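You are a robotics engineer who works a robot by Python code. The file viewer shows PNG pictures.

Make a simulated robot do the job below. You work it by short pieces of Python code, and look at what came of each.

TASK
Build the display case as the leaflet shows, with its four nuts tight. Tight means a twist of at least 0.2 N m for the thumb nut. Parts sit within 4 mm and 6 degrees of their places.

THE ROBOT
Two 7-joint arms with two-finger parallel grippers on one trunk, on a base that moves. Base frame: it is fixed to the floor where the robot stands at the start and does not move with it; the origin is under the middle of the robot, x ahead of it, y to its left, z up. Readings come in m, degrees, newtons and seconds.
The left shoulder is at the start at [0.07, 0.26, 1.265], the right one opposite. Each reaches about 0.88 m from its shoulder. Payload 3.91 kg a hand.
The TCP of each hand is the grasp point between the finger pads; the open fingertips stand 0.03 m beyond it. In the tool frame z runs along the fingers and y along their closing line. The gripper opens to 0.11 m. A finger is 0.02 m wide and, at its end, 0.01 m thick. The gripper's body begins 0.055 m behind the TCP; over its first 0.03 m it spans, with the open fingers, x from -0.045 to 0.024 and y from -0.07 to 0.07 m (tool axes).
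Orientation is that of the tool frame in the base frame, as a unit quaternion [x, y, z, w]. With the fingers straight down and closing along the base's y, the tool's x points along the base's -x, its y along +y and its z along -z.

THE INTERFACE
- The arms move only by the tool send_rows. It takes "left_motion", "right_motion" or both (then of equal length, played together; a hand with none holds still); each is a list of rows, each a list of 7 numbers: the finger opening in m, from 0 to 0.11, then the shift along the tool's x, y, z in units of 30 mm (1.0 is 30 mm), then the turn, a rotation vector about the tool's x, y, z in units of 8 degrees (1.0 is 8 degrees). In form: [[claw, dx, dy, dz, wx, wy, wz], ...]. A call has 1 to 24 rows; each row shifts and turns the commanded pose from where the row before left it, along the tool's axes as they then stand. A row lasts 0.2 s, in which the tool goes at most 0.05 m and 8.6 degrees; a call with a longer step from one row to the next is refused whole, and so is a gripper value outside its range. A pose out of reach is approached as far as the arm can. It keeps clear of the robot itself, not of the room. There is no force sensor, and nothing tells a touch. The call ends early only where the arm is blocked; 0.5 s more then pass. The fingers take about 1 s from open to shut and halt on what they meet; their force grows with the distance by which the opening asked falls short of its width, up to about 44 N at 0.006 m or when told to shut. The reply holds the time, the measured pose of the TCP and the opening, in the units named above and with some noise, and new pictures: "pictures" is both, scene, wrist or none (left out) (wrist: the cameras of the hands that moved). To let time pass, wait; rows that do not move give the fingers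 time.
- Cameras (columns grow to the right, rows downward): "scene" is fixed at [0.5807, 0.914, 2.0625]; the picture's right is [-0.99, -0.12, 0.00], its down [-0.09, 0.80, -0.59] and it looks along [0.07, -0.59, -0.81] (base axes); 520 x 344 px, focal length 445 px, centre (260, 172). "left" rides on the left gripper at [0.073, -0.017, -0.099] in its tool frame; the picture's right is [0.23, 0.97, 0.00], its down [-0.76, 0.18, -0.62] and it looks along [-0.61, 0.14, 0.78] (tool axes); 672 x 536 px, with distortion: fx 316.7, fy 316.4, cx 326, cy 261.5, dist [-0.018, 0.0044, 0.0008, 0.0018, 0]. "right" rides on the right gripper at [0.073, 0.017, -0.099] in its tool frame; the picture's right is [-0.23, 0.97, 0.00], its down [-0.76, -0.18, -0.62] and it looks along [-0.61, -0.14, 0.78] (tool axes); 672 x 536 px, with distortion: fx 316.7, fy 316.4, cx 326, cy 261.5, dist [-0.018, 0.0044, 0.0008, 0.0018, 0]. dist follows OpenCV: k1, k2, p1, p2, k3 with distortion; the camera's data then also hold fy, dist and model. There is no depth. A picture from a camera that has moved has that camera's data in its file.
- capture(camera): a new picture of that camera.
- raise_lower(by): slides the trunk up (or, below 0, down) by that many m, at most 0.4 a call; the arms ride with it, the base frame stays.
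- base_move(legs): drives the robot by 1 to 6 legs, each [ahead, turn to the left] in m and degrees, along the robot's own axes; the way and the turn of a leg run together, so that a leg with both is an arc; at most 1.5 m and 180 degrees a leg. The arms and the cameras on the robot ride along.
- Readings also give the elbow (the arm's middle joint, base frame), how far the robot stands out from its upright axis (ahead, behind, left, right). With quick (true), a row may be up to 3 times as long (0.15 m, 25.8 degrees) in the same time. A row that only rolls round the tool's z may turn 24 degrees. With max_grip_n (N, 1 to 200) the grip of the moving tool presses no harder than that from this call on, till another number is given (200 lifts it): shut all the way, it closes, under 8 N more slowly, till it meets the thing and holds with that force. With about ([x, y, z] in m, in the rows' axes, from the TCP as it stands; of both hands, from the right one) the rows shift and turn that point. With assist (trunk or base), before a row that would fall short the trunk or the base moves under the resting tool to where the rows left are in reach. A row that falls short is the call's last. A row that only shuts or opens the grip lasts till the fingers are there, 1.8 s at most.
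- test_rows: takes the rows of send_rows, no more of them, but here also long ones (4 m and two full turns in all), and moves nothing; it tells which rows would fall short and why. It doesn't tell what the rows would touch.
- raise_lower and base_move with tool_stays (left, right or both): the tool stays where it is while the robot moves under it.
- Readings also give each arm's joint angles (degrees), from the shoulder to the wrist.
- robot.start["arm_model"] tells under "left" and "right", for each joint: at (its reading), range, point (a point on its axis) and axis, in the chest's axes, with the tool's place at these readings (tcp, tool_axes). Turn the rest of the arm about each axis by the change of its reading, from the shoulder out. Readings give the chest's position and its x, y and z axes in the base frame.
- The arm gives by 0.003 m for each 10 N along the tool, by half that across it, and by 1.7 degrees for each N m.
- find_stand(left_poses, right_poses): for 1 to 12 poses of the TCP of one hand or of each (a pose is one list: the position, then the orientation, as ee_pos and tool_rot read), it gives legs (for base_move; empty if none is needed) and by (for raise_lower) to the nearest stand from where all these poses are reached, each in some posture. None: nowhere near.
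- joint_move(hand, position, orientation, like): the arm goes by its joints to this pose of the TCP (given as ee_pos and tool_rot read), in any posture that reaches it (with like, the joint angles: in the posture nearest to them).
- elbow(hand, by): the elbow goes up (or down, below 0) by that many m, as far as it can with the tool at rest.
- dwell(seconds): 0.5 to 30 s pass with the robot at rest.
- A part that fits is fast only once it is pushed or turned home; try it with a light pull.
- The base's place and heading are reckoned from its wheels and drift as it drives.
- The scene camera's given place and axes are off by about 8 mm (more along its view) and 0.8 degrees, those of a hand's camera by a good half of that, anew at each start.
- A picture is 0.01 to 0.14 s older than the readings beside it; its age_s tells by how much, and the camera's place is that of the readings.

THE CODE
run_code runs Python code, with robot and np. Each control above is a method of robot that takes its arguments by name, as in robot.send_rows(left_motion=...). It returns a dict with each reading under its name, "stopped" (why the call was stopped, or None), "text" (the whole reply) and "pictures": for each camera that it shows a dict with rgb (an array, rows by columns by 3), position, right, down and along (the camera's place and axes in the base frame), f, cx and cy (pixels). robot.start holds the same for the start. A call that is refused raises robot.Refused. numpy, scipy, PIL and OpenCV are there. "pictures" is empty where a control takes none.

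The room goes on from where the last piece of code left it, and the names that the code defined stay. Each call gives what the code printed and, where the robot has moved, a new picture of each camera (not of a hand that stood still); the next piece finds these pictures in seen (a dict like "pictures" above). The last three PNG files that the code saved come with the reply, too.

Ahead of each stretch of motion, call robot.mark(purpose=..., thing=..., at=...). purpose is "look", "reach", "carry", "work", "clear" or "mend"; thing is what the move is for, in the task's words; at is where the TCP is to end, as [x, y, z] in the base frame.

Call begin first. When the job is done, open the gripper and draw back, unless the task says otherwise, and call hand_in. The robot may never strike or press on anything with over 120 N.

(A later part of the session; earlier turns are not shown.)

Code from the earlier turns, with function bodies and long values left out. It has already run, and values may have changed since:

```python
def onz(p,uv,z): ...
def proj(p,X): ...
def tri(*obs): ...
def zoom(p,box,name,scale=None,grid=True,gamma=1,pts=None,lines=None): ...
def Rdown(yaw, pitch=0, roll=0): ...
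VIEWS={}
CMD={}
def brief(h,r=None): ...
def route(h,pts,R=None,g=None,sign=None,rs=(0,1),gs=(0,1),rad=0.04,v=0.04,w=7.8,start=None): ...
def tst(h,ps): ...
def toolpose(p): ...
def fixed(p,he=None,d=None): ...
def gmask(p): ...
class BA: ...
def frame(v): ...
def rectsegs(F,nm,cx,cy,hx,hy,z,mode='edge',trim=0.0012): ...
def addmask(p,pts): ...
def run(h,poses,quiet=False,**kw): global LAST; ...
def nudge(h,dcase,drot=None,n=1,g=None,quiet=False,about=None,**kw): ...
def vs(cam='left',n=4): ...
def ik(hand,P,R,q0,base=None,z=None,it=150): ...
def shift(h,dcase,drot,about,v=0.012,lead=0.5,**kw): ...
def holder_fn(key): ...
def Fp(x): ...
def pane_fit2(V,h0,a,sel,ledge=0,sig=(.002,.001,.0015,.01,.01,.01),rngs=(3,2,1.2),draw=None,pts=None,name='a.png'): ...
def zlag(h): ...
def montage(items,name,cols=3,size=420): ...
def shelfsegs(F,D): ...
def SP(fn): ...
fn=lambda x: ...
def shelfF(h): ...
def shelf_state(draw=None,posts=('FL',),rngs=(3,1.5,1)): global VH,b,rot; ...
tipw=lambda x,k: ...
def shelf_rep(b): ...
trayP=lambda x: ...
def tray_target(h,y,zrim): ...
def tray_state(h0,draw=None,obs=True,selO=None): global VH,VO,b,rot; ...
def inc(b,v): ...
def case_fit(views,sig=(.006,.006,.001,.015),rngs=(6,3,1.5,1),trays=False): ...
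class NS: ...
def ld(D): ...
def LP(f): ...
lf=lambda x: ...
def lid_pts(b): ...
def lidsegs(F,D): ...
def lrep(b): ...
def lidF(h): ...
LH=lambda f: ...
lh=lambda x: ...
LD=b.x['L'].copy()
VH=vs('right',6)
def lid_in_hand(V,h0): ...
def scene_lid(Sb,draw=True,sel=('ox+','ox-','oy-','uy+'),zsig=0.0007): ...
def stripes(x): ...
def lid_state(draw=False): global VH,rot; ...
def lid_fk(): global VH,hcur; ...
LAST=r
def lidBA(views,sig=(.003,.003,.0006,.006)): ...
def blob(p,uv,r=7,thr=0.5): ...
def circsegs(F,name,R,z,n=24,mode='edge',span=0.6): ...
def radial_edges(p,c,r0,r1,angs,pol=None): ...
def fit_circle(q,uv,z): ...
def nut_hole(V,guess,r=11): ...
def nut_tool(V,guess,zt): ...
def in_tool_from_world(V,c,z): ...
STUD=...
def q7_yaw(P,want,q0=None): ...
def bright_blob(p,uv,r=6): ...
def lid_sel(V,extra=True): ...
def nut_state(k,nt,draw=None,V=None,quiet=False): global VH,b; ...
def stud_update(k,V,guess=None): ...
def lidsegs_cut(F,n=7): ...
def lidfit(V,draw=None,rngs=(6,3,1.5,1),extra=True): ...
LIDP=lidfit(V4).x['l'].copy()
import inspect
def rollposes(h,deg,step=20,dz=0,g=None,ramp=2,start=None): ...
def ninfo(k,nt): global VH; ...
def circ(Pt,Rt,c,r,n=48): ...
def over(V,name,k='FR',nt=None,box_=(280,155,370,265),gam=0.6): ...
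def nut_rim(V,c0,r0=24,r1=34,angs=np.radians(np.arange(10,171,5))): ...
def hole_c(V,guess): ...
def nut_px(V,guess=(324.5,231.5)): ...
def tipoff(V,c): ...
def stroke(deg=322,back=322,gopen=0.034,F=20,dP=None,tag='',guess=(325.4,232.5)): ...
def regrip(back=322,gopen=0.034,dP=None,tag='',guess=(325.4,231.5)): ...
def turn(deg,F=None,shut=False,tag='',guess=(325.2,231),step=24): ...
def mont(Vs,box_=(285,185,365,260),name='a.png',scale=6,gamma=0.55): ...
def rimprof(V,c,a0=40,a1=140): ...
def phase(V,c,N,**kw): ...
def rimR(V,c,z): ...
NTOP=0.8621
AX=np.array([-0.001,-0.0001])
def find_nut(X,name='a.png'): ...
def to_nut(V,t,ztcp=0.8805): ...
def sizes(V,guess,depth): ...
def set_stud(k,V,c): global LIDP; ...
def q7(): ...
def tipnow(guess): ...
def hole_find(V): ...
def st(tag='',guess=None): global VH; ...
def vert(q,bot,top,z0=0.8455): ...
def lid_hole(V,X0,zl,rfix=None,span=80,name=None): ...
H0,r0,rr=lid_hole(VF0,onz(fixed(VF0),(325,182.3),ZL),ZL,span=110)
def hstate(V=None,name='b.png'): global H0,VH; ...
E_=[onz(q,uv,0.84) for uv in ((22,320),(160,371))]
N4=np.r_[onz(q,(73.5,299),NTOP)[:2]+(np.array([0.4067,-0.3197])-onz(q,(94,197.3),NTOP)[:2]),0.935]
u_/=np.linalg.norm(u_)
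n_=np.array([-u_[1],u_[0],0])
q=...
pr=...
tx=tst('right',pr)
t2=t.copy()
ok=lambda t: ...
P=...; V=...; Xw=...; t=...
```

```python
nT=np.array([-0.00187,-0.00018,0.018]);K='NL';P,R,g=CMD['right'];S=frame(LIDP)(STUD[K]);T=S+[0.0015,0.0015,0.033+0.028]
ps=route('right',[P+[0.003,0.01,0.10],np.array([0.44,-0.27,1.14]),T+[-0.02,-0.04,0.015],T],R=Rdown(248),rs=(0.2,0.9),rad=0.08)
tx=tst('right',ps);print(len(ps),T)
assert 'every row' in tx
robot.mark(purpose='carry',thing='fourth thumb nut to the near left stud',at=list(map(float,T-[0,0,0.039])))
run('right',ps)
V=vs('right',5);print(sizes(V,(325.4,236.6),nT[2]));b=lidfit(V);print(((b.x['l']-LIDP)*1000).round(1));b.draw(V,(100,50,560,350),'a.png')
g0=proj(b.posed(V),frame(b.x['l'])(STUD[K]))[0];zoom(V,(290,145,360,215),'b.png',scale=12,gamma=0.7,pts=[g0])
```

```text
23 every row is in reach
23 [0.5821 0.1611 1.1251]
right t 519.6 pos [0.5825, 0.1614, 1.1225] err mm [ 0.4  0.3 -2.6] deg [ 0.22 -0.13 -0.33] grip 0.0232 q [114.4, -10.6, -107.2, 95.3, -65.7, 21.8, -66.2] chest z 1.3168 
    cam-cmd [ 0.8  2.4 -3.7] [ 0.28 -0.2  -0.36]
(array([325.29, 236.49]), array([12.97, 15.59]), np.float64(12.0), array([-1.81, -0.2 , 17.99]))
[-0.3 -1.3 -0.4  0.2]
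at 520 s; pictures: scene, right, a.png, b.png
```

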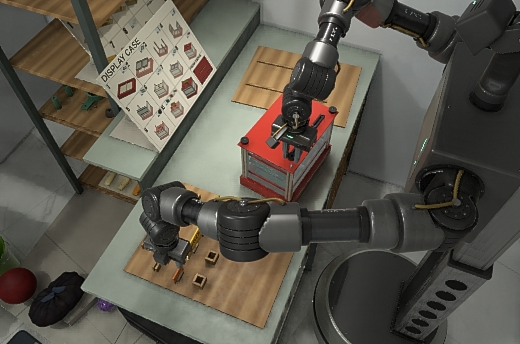

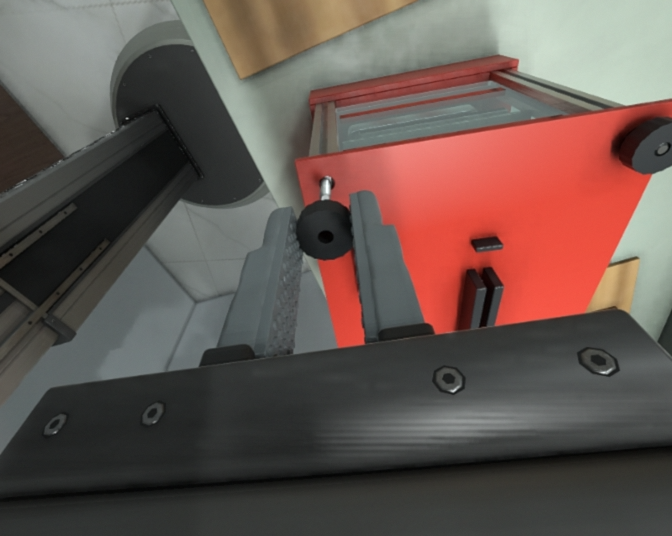

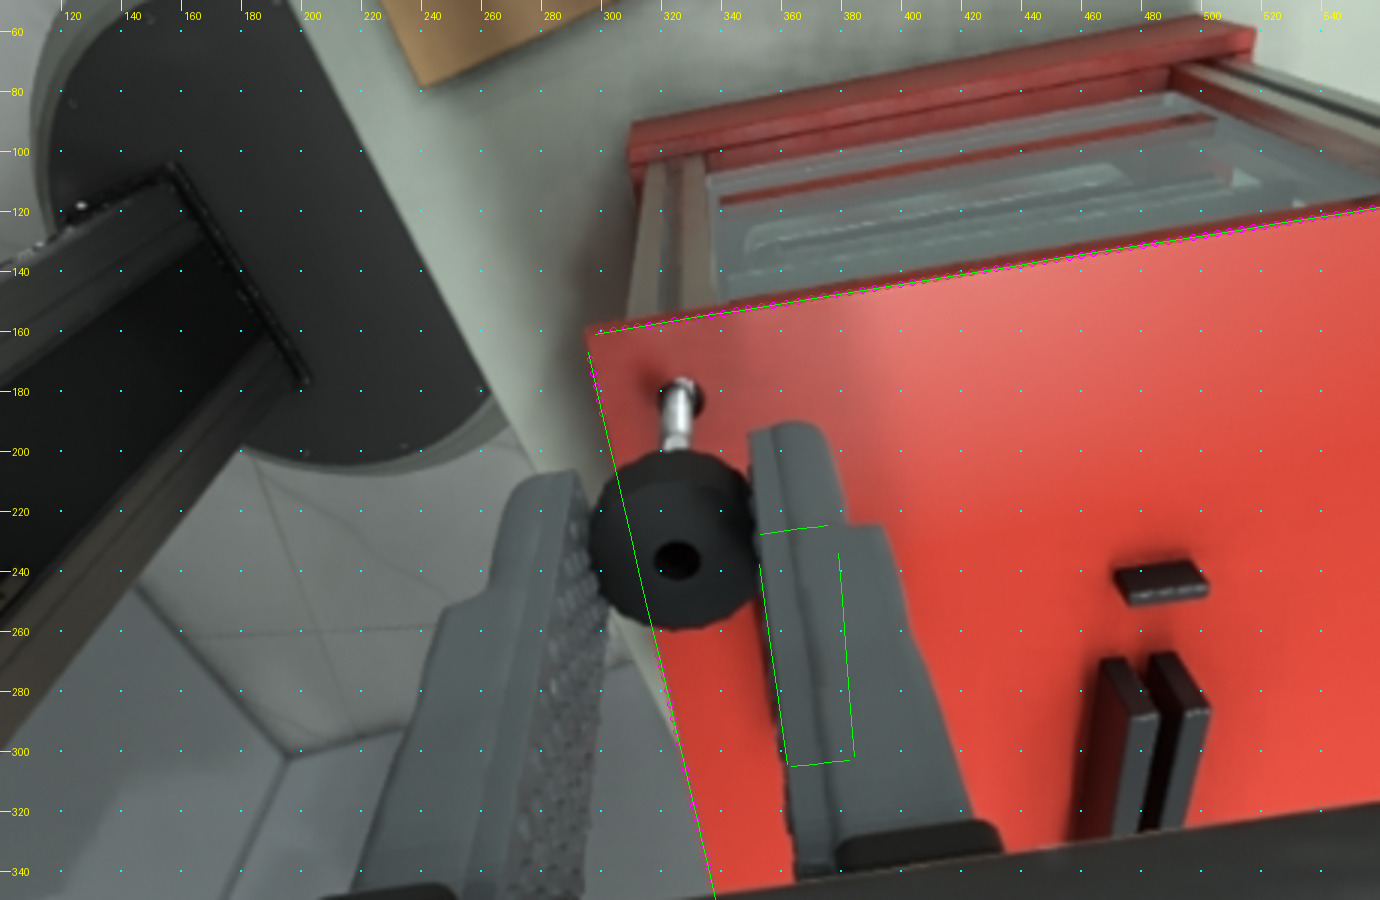

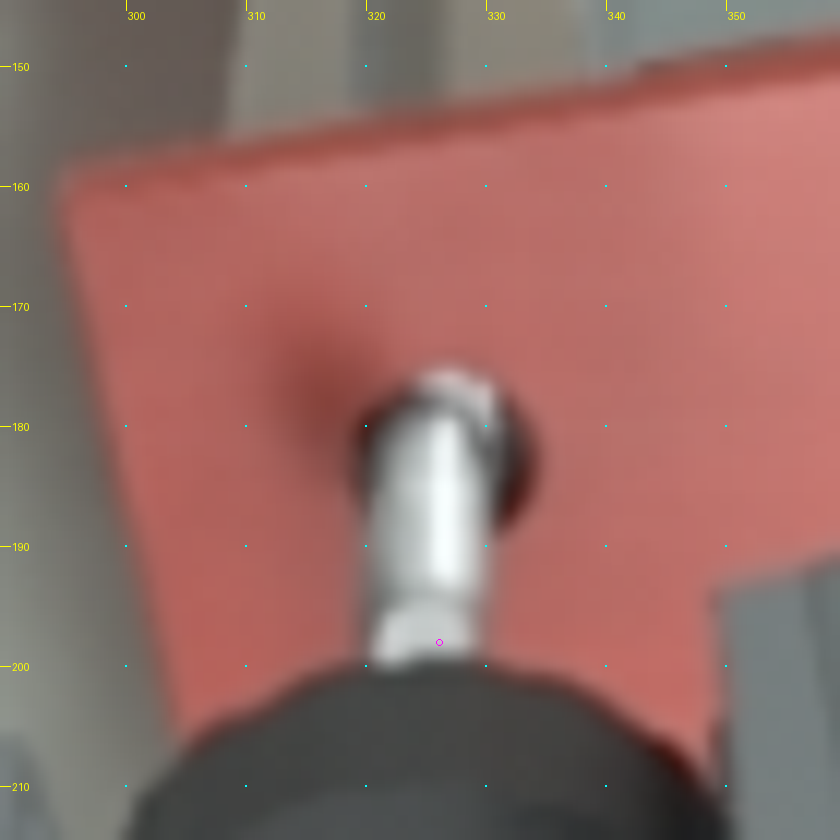

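```python
nT=np.array([-0.0019,-0.0002,0.0182]);ZL=1.0487
H0,r_,rr=lid_hole(V,onz(fixed(V),(326.3,182.5),ZL),ZL,span=110);print(H0,r_,rr)
H0,_,rr=lid_hole(V,H0,ZL,rfix=r0,name='a.png');TIP0=onz(fixed(V),(324.7,198.7),ZL+0.015);OFF=TIP0-H0;print(H0,rr,OFF)
e=hstate(V,name=None)
shift('right',[-0.9*e[0],-0.9*e[1],0.002-e[2]],[0,0,0],[0,0,0],quiet=True);e=hstate()
```

```text
[0.5812 0.1593 1.0487] 0.004358704732084947 0.17098838452475398
[0.5813 0.1593 1.0487] 0.1261743453728946 [-0.0018 -0.001   0.015 ]
nut bottom - tip [ 0.97  3.31 25.01] fit 0.12 hole [0.5814 0.1593 1.0487] lag 3.2
nut bottom - tip [-0.24 -1.64  4.26] fit 0.09 hole [0.58   0.1588 1.0487] lag 0.9
at 521 s; pictures: scene, right, a.png, b.png
```

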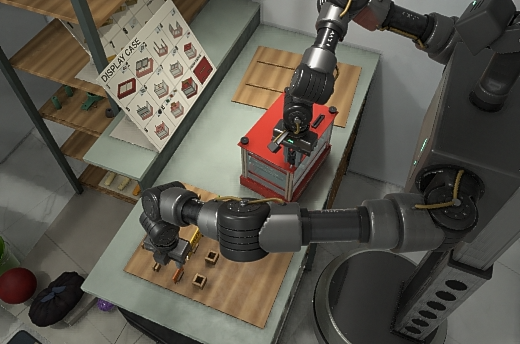

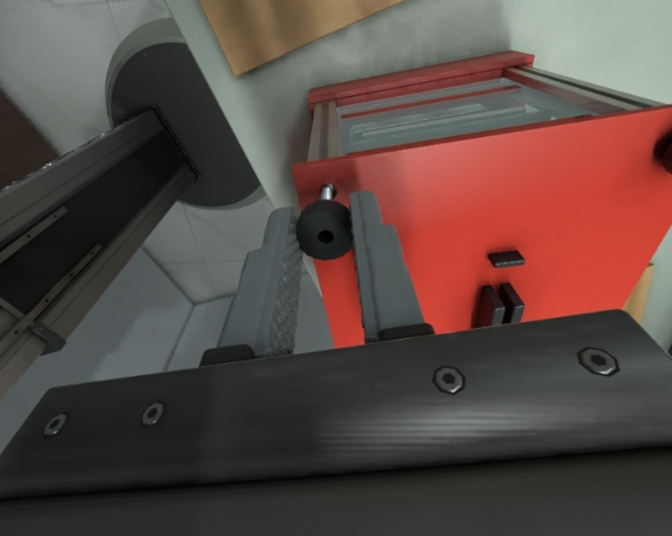

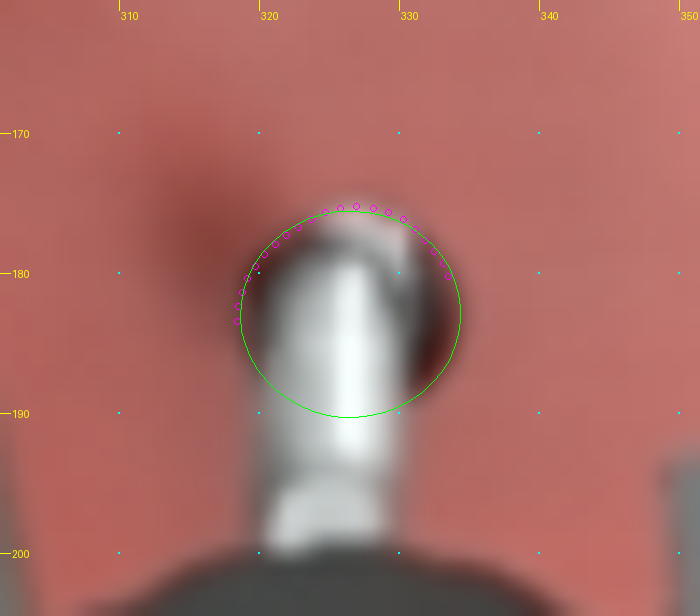

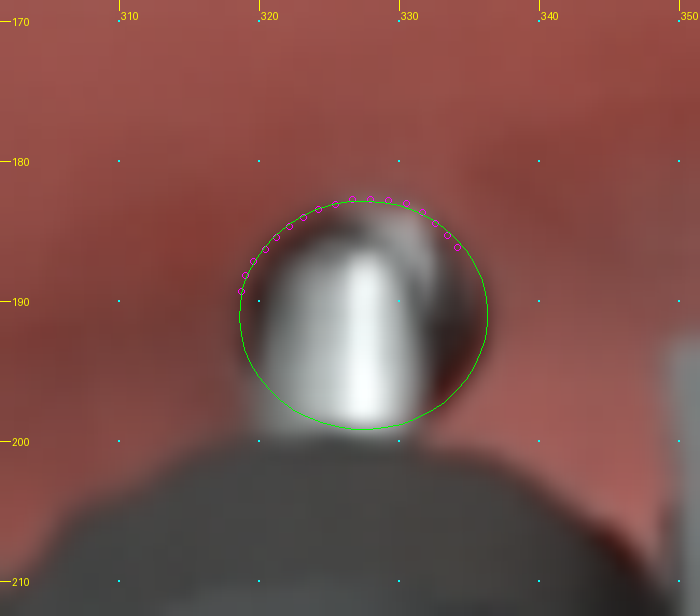

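```python
nudge('right',[-0.8*e[0],-0.8*e[1],-0.003],quiet=True);e=hstate()
if np.hypot(*e[:2])<0.0007:
    nudge('right',[-0.5*e[0],-0.5*e[1],-0.004],n=2,quiet=True);e=hstate()
```

```text
nut bottom - tip [ 0.71 -1.68 -0.04] fit 0.09 hole [0.5818 0.1605 1.0487] lag 2.2
at 521 s; pictures: scene, right, b.png
```

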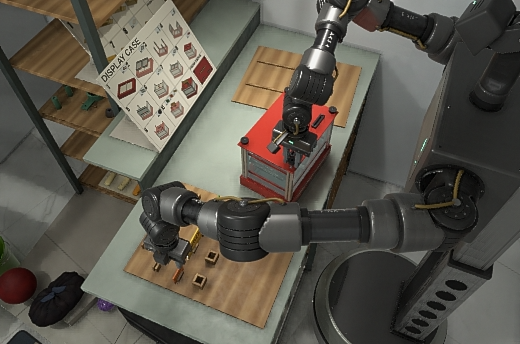

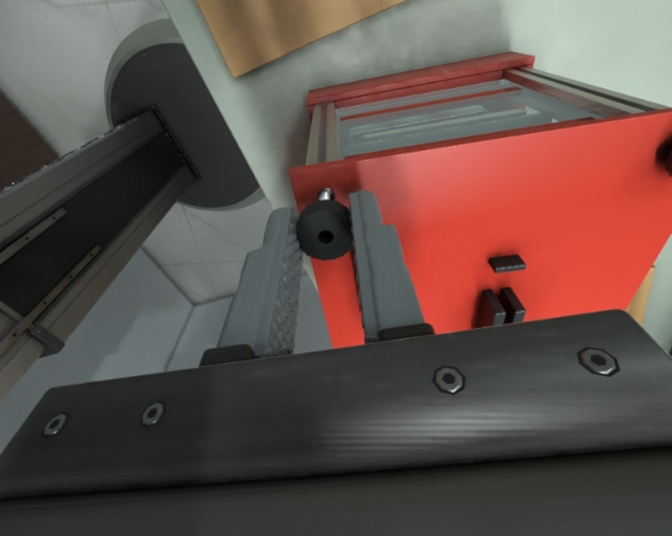

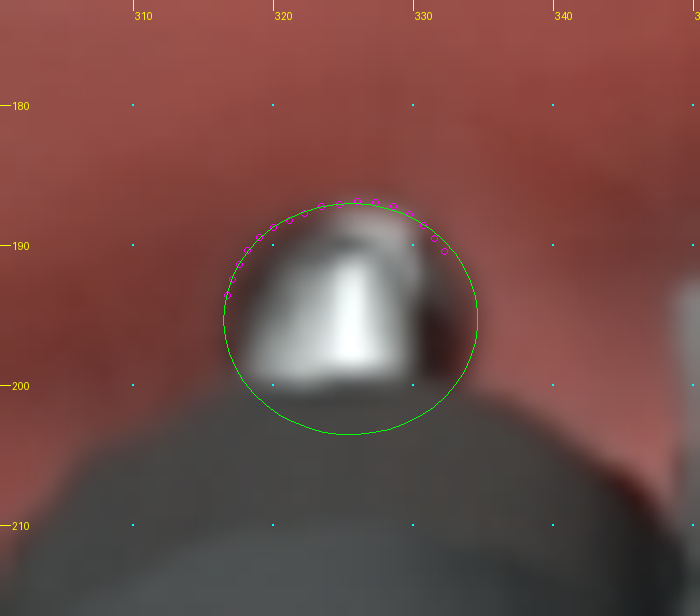

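```python
ks=[k for k in VIEWS if k.startswith('v') and k[1:].isdigit()][-2:];Vq=[V]+[VIEWS[k] for k in ks]
def lidfit2(V,draw=None):
    V['mask']=gmask(V);addmask(V,[[0.016*np.cos(a),0.016*np.sin(a),z] for a in np.linspace(0,6.3,16) for z in(0.017,0.034)])
    b=BA();b.view(V,1e-6,0.1);b.par('l',LIDP,[.004,.004,.004,.004]);d=ld(LD)
    def fn(x):
        F=frame(x['l']);S=[s for s in lidsegs_cut(F) if s[0] in('oy+','ox-')][2:]
        S=[s for s in S if min((s[1]-V['position'])@V['along'],(s[2]-V['position'])@V['along'])>0.05]
        S.append(('w1',F([d.wx+d.wo,0.02,d.wh]),F([d.wx+d.wo,d.wl-.002,d.wh]),'edge'));S.append(('w2',F([d.wx-d.wo,0.02,0]),F([d.wx-d.wo,d.wl-.002,0]),'edge'))
        S+=[s for s in rectsegs(F,'e',d.wx,d.ey+d.et/2,d.ew,d.et/2,d.eh,trim=0.001) if s[0]=='ey-']+[s for s in rectsegs(F,'eb',d.wx,d.ey+d.et/2,d.ew,d.et/2,0,trim=0.001) if s[0]=='eby+']
        return [('e%d'%i,)+tuple(s[1:]) for i,s in enumerate(S)]
    b.add(V,fn);b.fit((4,2,1.2,1))
    if draw: b.draw(V,(260,100,560,350),draw)
    return b
for i,V_ in enumerate(Vq):
    b=lidfit2(V_,'a.png' if i==2 else None);print(toolpose(V_)[0].round(4),((b.x['l']-LIDP)*1000).round(2),[(len(d),round(float(np.sqrt(np.mean(d**2))),2)) for d in b.res(b.x,True)])
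```

```text
[0.5827 0.1624 1.1219] [0.92 0.65 1.02 0.13] [(121, 0.12)]
[0.5781 0.158  1.1012] [-0.32  0.35  1.88 -0.17] [(122, 0.15)]
[0.5808 0.1591 1.0969] [1.17 1.51 0.39 0.79] [(116, 0.14)]
at 521 s; pictures: a.png
```

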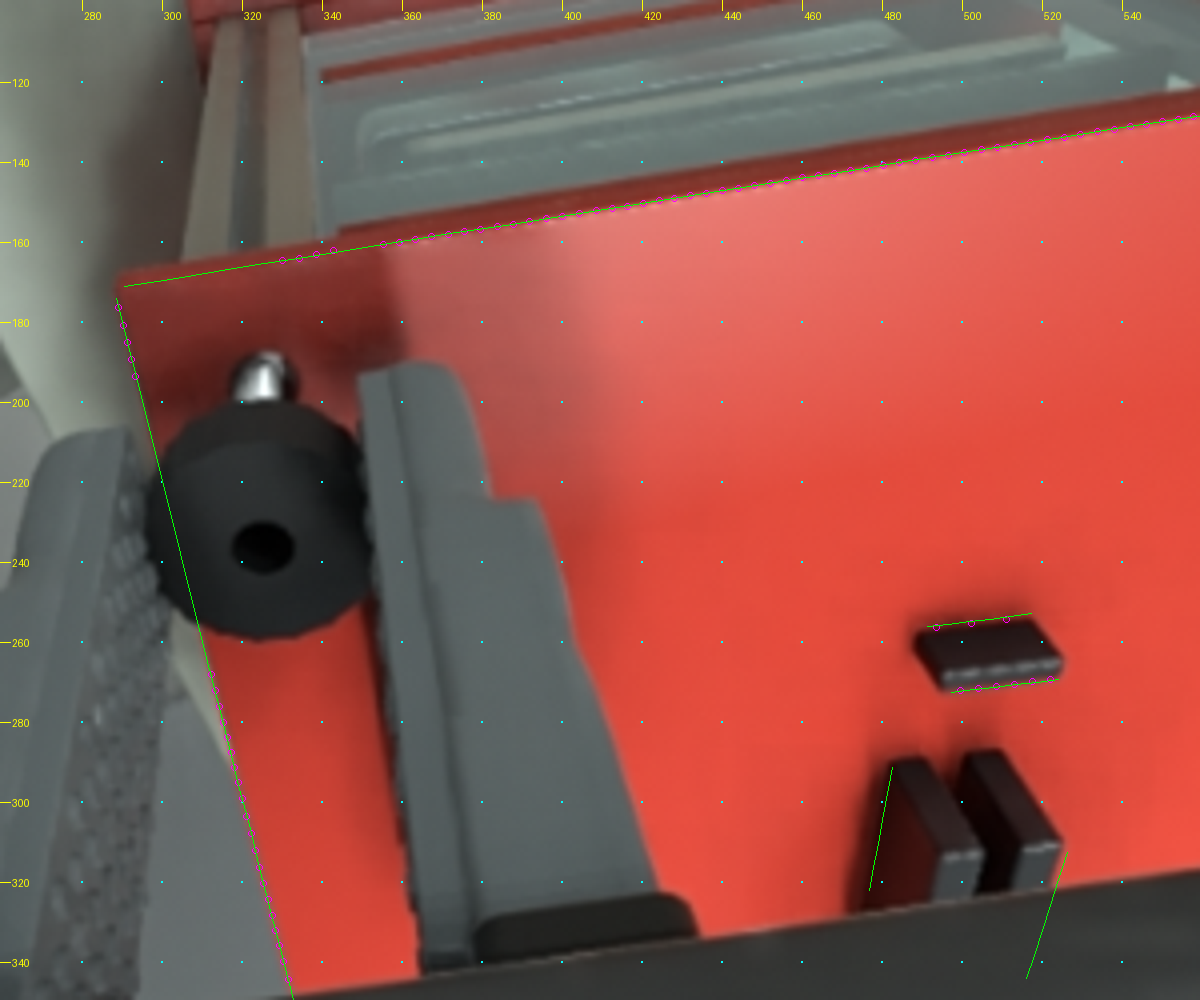

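```python
nudge('right',[-0.0006,0.0013,0.0],quiet=True);e=hstate();b=lidfit2(VH);print(((b.x['l']-LIDP)*1000).round(2))
```

```text
nut bottom - tip [-0.02  0.95  0.83] fit 0.1 hole [0.581  0.1591 1.0487] lag 1.3
[ 0.7   0.6   2.09 -0.31]
at 522 s; pictures: scene, b.png
```

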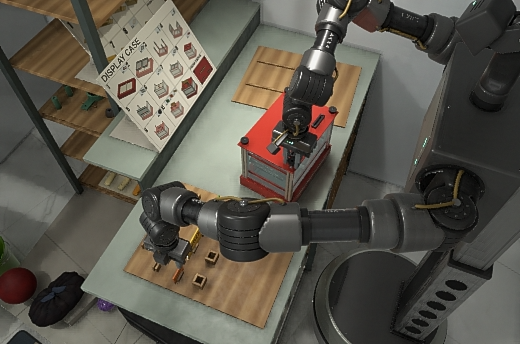

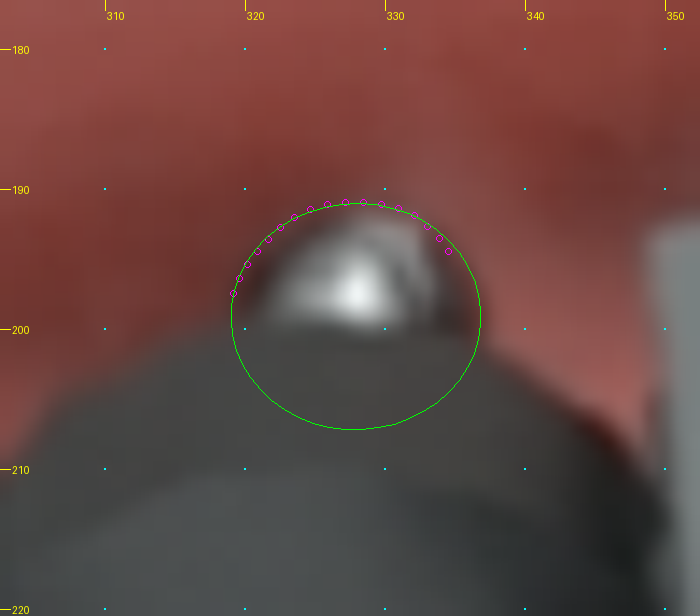

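```python
nudge('right',[0,-0.0004,-0.0042],n=2,quiet=True);e=hstate()
```

```text
nut bottom - tip [-1.15 -0.18 -3.21] fit 0.13 hole [0.5815 0.1596 1.0487] lag 1.2
at 522 s; pictures: scene, b.png
```

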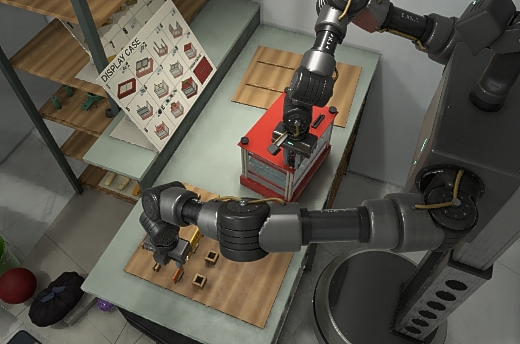

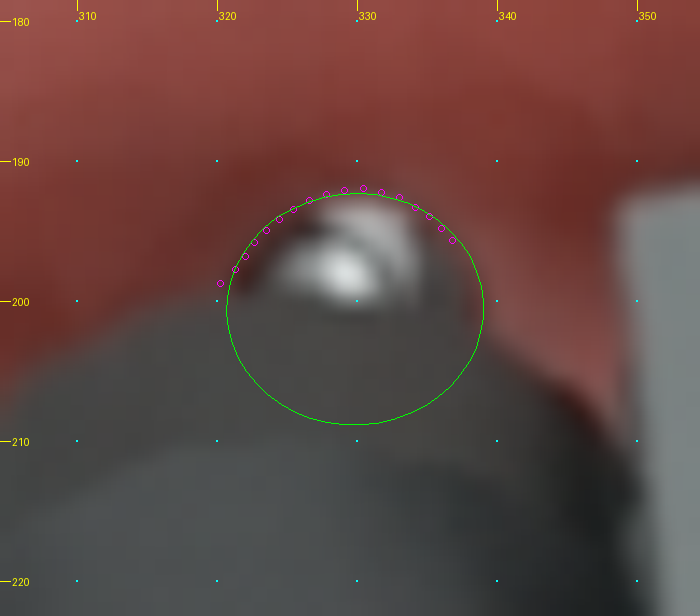

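```python
nudge('right',[0.0007,0.0,-0.011-e[2]-0.002],n=3,quiet=True);c=st('down');tp=tipoff(VH,c)
if -2.2<tp<-0.3 and zlag('right')<0.0003:
    robot.mark(purpose='work',thing='screw the fourth thumb nut down',at=list(map(float,CMD['right'][0])))
    dg=165-q7();turn(dg,F=24,tag='s1');TOT=dg
    P=CMD['right'][0];dz=1.0887-P[2]
    c=regrip(back=min(326,q7()+165),gopen=0.032,dP=[0,0,dz],tag='s2');print(dz)
zoom(VH,(270,170,380,270),'a.png',scale=8,gamma=0.6)
```

```text
down TCP [0.58   0.16   1.0855] zlag -0.4 roll lag -0.43 -0.43 hole [325.3 236.6] 3.25 tip -1.1 q7 -65.7 grip 0.0232
s1 TCP [0.5798 0.1591 1.0853] zlag -0.3 roll lag -0.17 -0.05 hole [325.3 236.4] 3.24 tip -0.4 q7 162.5 grip 0.0234
s2 open TCP [0.5794 0.1607 1.0874] zlag 1.3 roll lag 0.09 0.15 hole [323.3 234. ] 3.16 tip -0.5 q7 -154.6 grip 0.0325
0.0036197936136148634
at 530 s; pictures: scene, right, a.png
```

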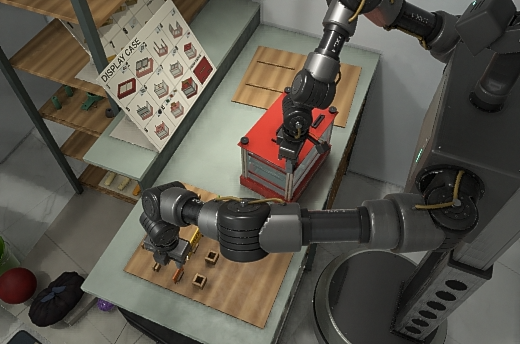

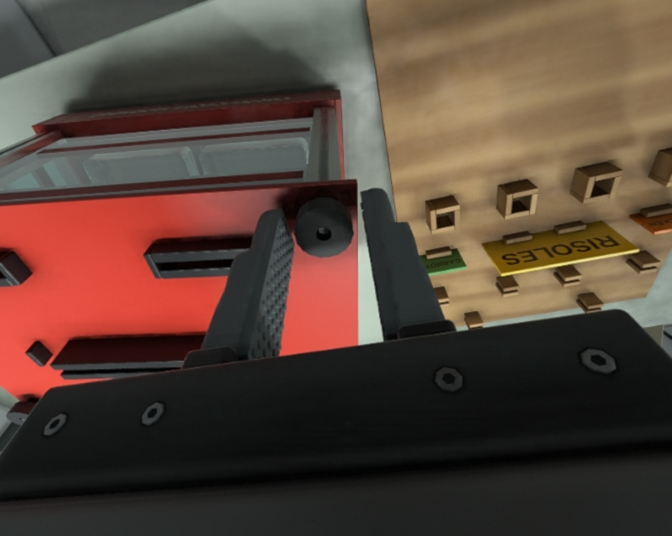

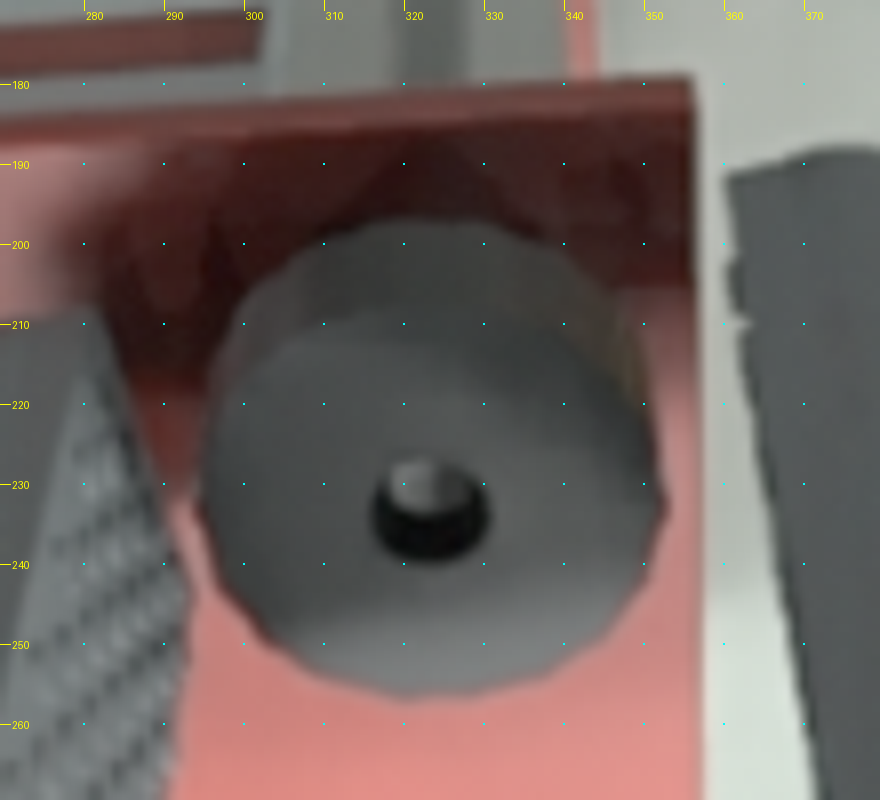

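```python
for i in (2,3,4):
    lag=turn(326,F=24,shut=True,tag='s%d'%i);TOT+=326;c,_=hole_find(VH);tp=tipoff(VH,c)
    if lag>0.45 or tp<0.1: break
    c=regrip(back=326,gopen=0.032,tag='s%d'%(i+1))
    if tp>3.0: break
print(TOT);zoom(VH,(270,170,380,270),'a.png',scale=8,gamma=0.6)
```

```text
s2 TCP [0.5803 0.1595 1.0866] zlag 2.1 roll lag -0.19 -0.16 hole [325.1 233. ] 3.13 tip 0.9 q7 161.6 grip 0.0222
s3 open TCP [0.5804 0.1602 1.0877] zlag 1.0 roll lag -0.05 -0.1 hole [326.6 230.9] 3.15 tip 1.0 q7 -154.4 grip 0.0326
s3 TCP [0.5807 0.1586 1.0875] zlag 1.2 roll lag 0.0 0.08 hole [325.  229.9] 3.09 tip 2.1 q7 161.5 grip 0.0226
s4 open TCP [0.5795 0.1594 1.0884] zlag 0.3 roll lag -0.01 0.15 hole [325.8 228.3] 3.05 tip 2.1 q7 -154.1 grip 0.0325
s4 TCP [0.5806 0.1596 1.0889] zlag -0.2 roll lag -0.48 -0.28 hole [324.5 224.9] 3.11 tip 3.9 q7 162.5 grip 0.0226
s5 open TCP [0.5795 0.1603 1.0893] zlag -0.6 roll lag -0.09 -0.1 hole [323.1 226.5] 3.03 tip 3.5 q7 -153.5 grip 0.0327
1208.7
at 556 s; pictures: scene, a.png
```

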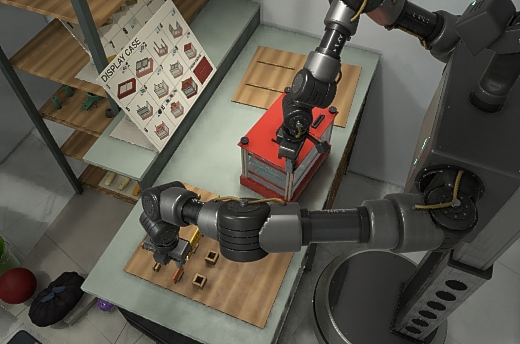

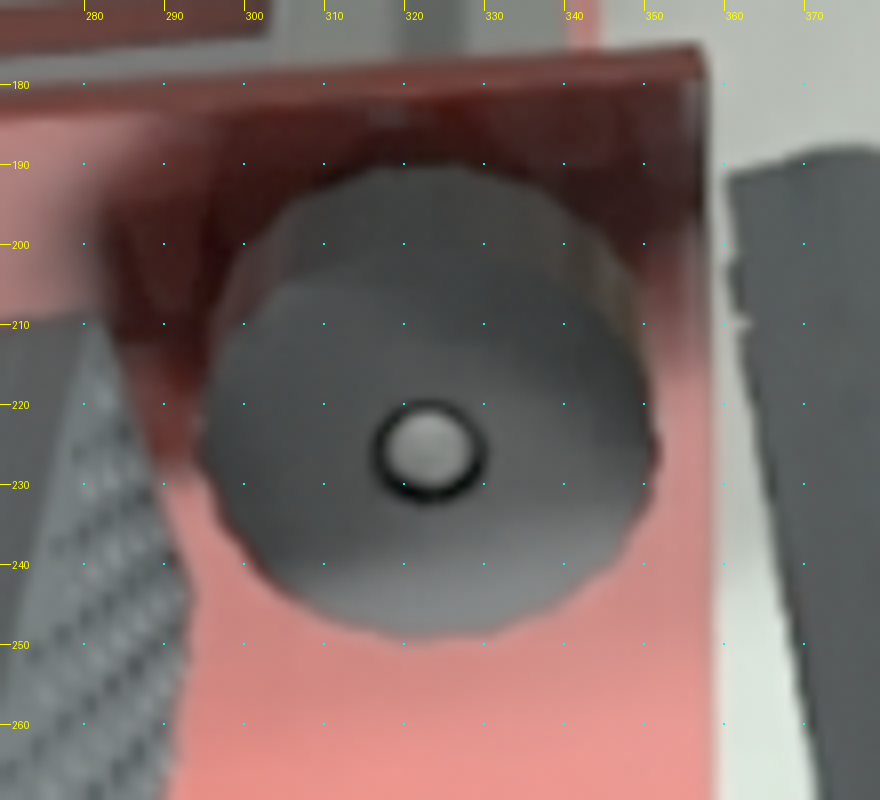

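```python
P,R,g=CMD['right'];robot.mark(purpose='work',thing='tighten the fourth thumb nut',at=list(map(float,P-[0,0,0.0012])))
run('right',[(P-[0,0,0.0012],R,g)],quiet=True)
lag=turn(260,F=32,shut=True,tag='s5');TOT+=260;Vs=[VH]
while lag<0.55 and q7()<150 and TOT<1505:
    lag=turn(13,tag='t');TOT+=13;Vs.append(VH)
for V_ in Vs: c,_=hole_find(V_);print(V_['grip'],[np.round(phase(V_,c,N),2) for N in (16,18)])
print(TOT,lag);zoom(VH,(270,170,380,270),'a.png',scale=8,gamma=0.6)
```

```text
s5 TCP [0.58   0.1582 1.0865] zlag 1.0 roll lag -0.45 -0.43 hole [325.1 230.6] 3.25 tip 4.3 q7 97.3 grip 0.0225
t TCP [0.5802 0.1583 1.0865] zlag 1.0 roll lag 0.08 0.32 hole [325.  230.5] 3.25 tip 4.3 q7 109.1 grip 0.0225
t TCP [0.5807 0.158  1.0857] zlag 1.8 roll lag 0.4 0.44 hole [325.  230.4] 3.18 tip 4.2 q7 122.6 grip 0.0225
t TCP [0.5804 0.1585 1.0864] zlag 1.1 roll lag 0.09 0.11 hole [325. 230.] 3.19 tip 4.1 q7 135.0 grip 0.0225
0.0225 [array([7.63, 0.12, 0.07]), array([-2.08,  0.12,  0.05])]
0.0225 [array([6.65, 0.12, 0.05]), array([-3.41,  0.13,  0.04])]
0.0225 [array([4.93, 0.11, 0.04]), array([-4.5 ,  0.11,  0.04])]
0.0225 [array([5.62, 0.09, 0.05]), array([-6.2 ,  0.08,  0.06])]
1507.7 0.10247464612964675
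at 563 s; pictures: scene, right, a.png
```

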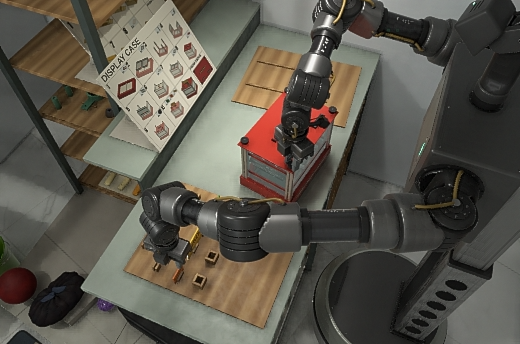

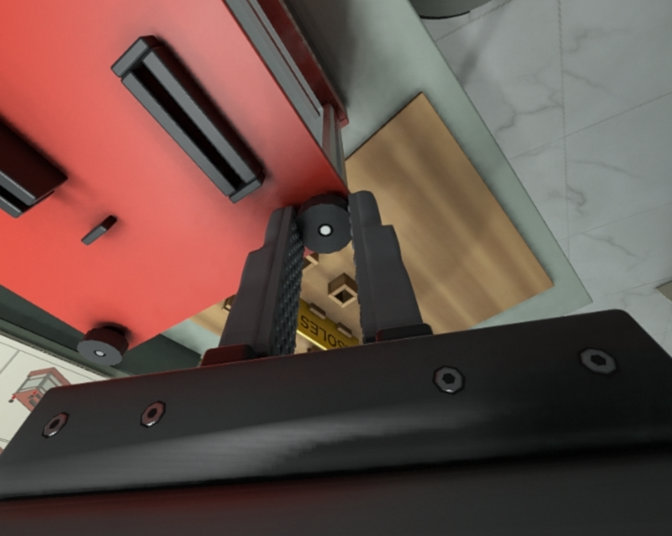

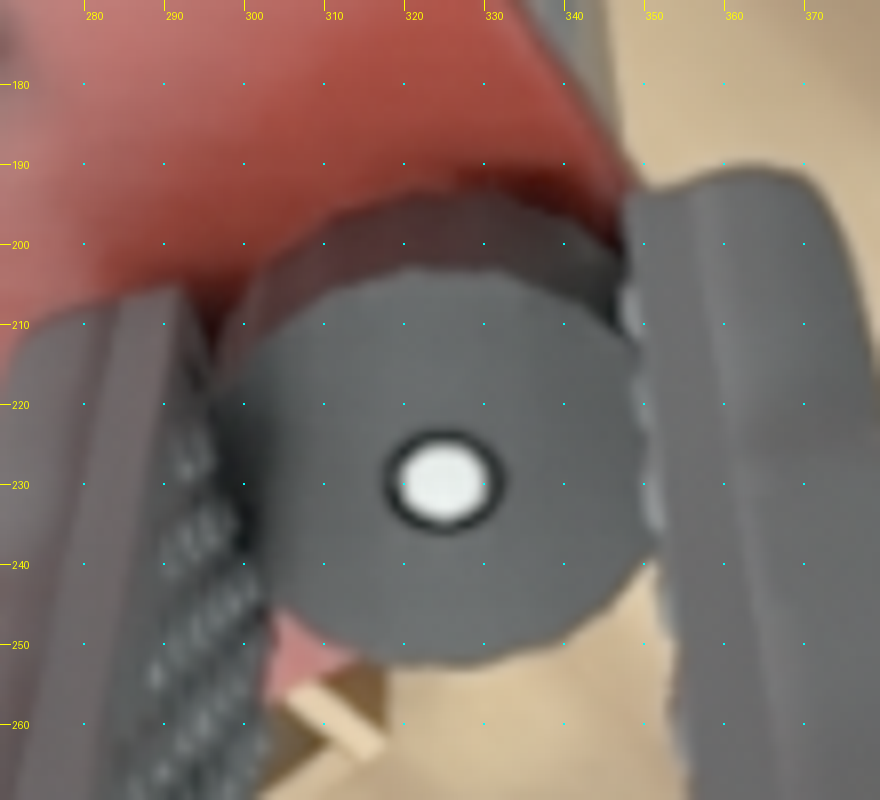

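```python
for i in range(2):
    lag=turn(11,tag='t');TOT+=11;c,_=hole_find(VH);print([np.round(phase(VH,c,N),2) for N in (16,18)])
    if lag>0.55 or LAST['right_grip_width']>0.0231: break
print(TOT,lag)
```

```text
t TCP [0.5806 0.1586 1.086 ] zlag 1.5 roll lag 0.56 0.78 hole [324.7 229.4] 3.16 tip 4.2 q7 146.3 grip 0.0225
[array([1.77, 0.17, 0.1 ]), array([-8.28,  0.14,  0.05])]
1518.7 0.6676301848918028
at 564 s; pictures: scene, right
```

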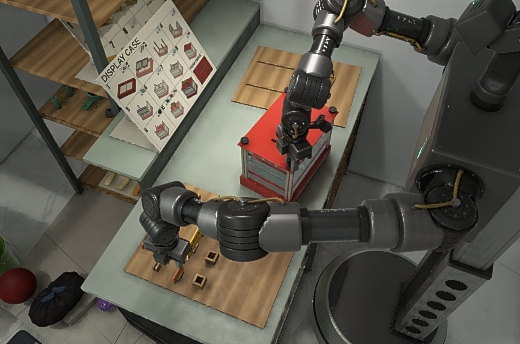

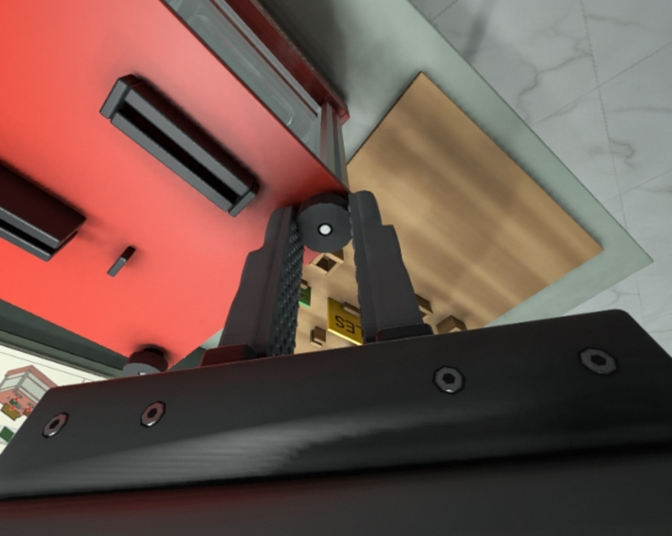

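```python
P,R,g=CMD['right'];robot.mark(purpose='clear',thing='let go of the tight thumb nut',at=list(map(float,P)))
run('right',[(P,R,0.032)],quiet=True,max_grip_n=200);st('open');VIEWS['lastnut']=VH
VL=vs('left',6);VIEWS['orange0']=VL;zoom(VL,(280,100,380,230),'a.png',scale=8,gamma=0.8)
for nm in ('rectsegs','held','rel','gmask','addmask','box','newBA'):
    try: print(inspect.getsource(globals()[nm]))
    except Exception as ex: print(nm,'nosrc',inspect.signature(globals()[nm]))
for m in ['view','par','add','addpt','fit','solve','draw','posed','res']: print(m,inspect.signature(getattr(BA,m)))
brief('left')
```

```text
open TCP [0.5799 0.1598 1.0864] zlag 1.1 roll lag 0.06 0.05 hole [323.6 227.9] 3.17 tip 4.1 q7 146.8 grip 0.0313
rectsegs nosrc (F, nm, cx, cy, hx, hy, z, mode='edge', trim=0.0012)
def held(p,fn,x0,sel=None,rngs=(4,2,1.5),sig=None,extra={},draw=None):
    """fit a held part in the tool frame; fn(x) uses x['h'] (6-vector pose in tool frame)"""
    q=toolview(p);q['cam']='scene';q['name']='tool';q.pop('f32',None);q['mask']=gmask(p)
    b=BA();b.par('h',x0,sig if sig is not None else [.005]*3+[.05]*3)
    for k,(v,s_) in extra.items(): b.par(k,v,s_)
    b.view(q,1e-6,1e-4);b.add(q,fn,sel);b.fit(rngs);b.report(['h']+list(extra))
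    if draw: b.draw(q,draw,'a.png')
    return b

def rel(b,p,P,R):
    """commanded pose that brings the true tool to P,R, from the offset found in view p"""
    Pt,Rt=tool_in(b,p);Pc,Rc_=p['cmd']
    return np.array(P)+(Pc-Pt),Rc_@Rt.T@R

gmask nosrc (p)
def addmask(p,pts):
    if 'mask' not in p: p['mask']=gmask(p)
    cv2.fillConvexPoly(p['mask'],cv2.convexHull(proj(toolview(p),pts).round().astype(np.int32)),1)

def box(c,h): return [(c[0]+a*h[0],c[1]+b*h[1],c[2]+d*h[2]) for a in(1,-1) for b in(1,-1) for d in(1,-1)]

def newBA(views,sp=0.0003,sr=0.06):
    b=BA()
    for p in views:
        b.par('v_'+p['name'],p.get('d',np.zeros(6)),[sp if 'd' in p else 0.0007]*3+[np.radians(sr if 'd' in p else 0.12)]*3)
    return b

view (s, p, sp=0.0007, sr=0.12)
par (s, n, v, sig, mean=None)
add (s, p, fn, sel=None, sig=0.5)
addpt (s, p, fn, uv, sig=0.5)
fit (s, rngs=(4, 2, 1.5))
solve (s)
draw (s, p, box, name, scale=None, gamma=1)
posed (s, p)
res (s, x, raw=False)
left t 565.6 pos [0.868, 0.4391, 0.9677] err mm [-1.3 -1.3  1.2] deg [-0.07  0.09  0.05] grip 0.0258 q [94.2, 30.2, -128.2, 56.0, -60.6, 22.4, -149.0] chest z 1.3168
at 566 s; pictures: scene, right, a.png
```

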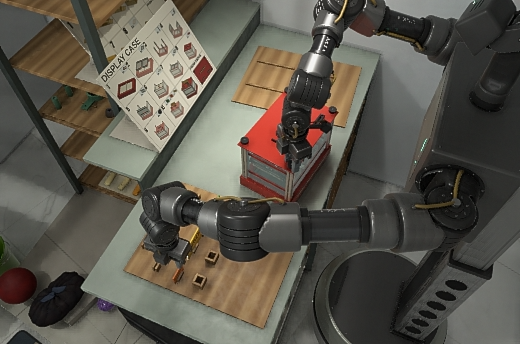

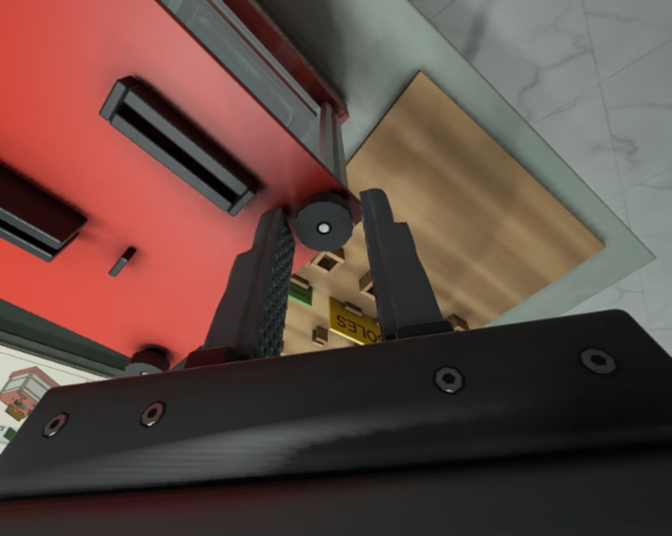

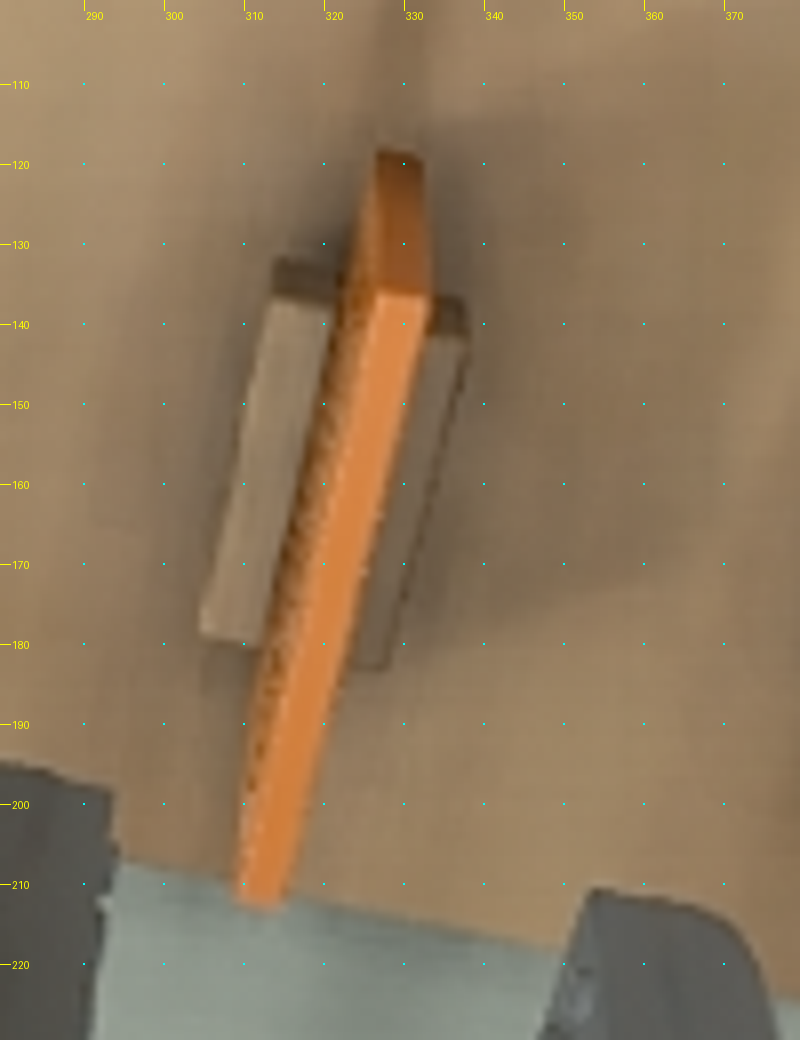

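```python
def signsegs(F,hl,ht,h,cam,nm='',zlow=0.0,trim=0.001):
    """visible edges of an upright plate; F: frame at the middle of its foot, x along its length"""
    O=F([0,0,0]);Rm=np.array([F(e)-O for e in np.eye(3)]).T;C=Rm.T@(cam-O);S=[]
    sx=1 if C[0]>0 else -1;sy=1 if C[1]>0 else -1;endv=abs(C[0])>hl+0.004;facev=abs(C[1])>ht+0.004
    for s in(1,-1):
        S.append((nm+'tl%d'%s,F([-hl+trim,s*ht,h]),F([hl-trim,s*ht,h]),'edge'))
        S.append((nm+'te%d'%s,F([s*hl,-ht*.5,h]),F([s*hl,ht*.5,h]),'edge'))
    if endv:
        for s in(1,-1): S.append((nm+'v%d'%s,F([sx*hl,s*ht,zlow+trim]),F([sx*hl,s*ht,h-trim]),'edge'))
        S.append((nm+'be',F([sx*hl,-ht*.5,0]),F([sx*hl,ht*.5,0]),'edge'))
    elif facev: S.append((nm+'vn',F([sx*hl,sy*ht,zlow+trim]),F([sx*hl,sy*ht,h-trim]),'edge'))
    if facev and abs(C[1])>0.03: S.append((nm+'vf',F([-sx*hl,sy*ht,0.014]),F([-sx*hl,sy*ht,h-trim]),'edge'))
    return S
V0=VIEWS['signsL0'];V0['name']='signsL0';V1=VIEWS['orange0'];V1['name']='orange0'
q0,q1=fixed(V0),fixed(V1)
for a,b_ in (((120.2,230),(329.9,136.2)),((119.8,269.3),(311.9,212.8)),((138.3,210.7),(329.4,118.6))): print(tri((q0,a),(q1,b_)))
b=BA();b.view(V0);b.view(V1);b.par('o',[0.8693,0.4404,0.8455,np.radians(74.8)],[.003,.003,.001,.03]);b.par('d',[0.025,0.002,0.036],[.001,.0005,.002])
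for V_ in (V0,V1):
    V_['mask']=gmask(V_);b.add(V_,lambda x,V_=V_:signsegs(frame(x['o']),*x['d'],fixed(V_)['position']))
b.fit((2,1.5,1));b.report(['o','d']);b.draw(V0,(100,195,165,280),'a.png');b.draw(V1,(280,100,380,230),'b.png')
```

```text
(array([0.863 , 0.4172, 0.8807]), [array([0.3, 0.4]), array([-0.4, -0.7])])
(array([0.8761, 0.4657, 0.8812]), [array([0.3, 0.6]), array([-0.4, -0.9])])
(array([0.863 , 0.4169, 0.8444]), [array([0.2, 0.3]), array([-0.3, -0.5])])
o [ 869.26  440.63  845.38 1299.66] +- [0.61 0.74 0.87 4.25]
d [24.86  1.97 37.63] +- [0.18 0.07 0.47]
[('signsL0', 41, 0.22), ('orange0', 46, 0.18)]
at 566 s; pictures: a.png, b.png
```

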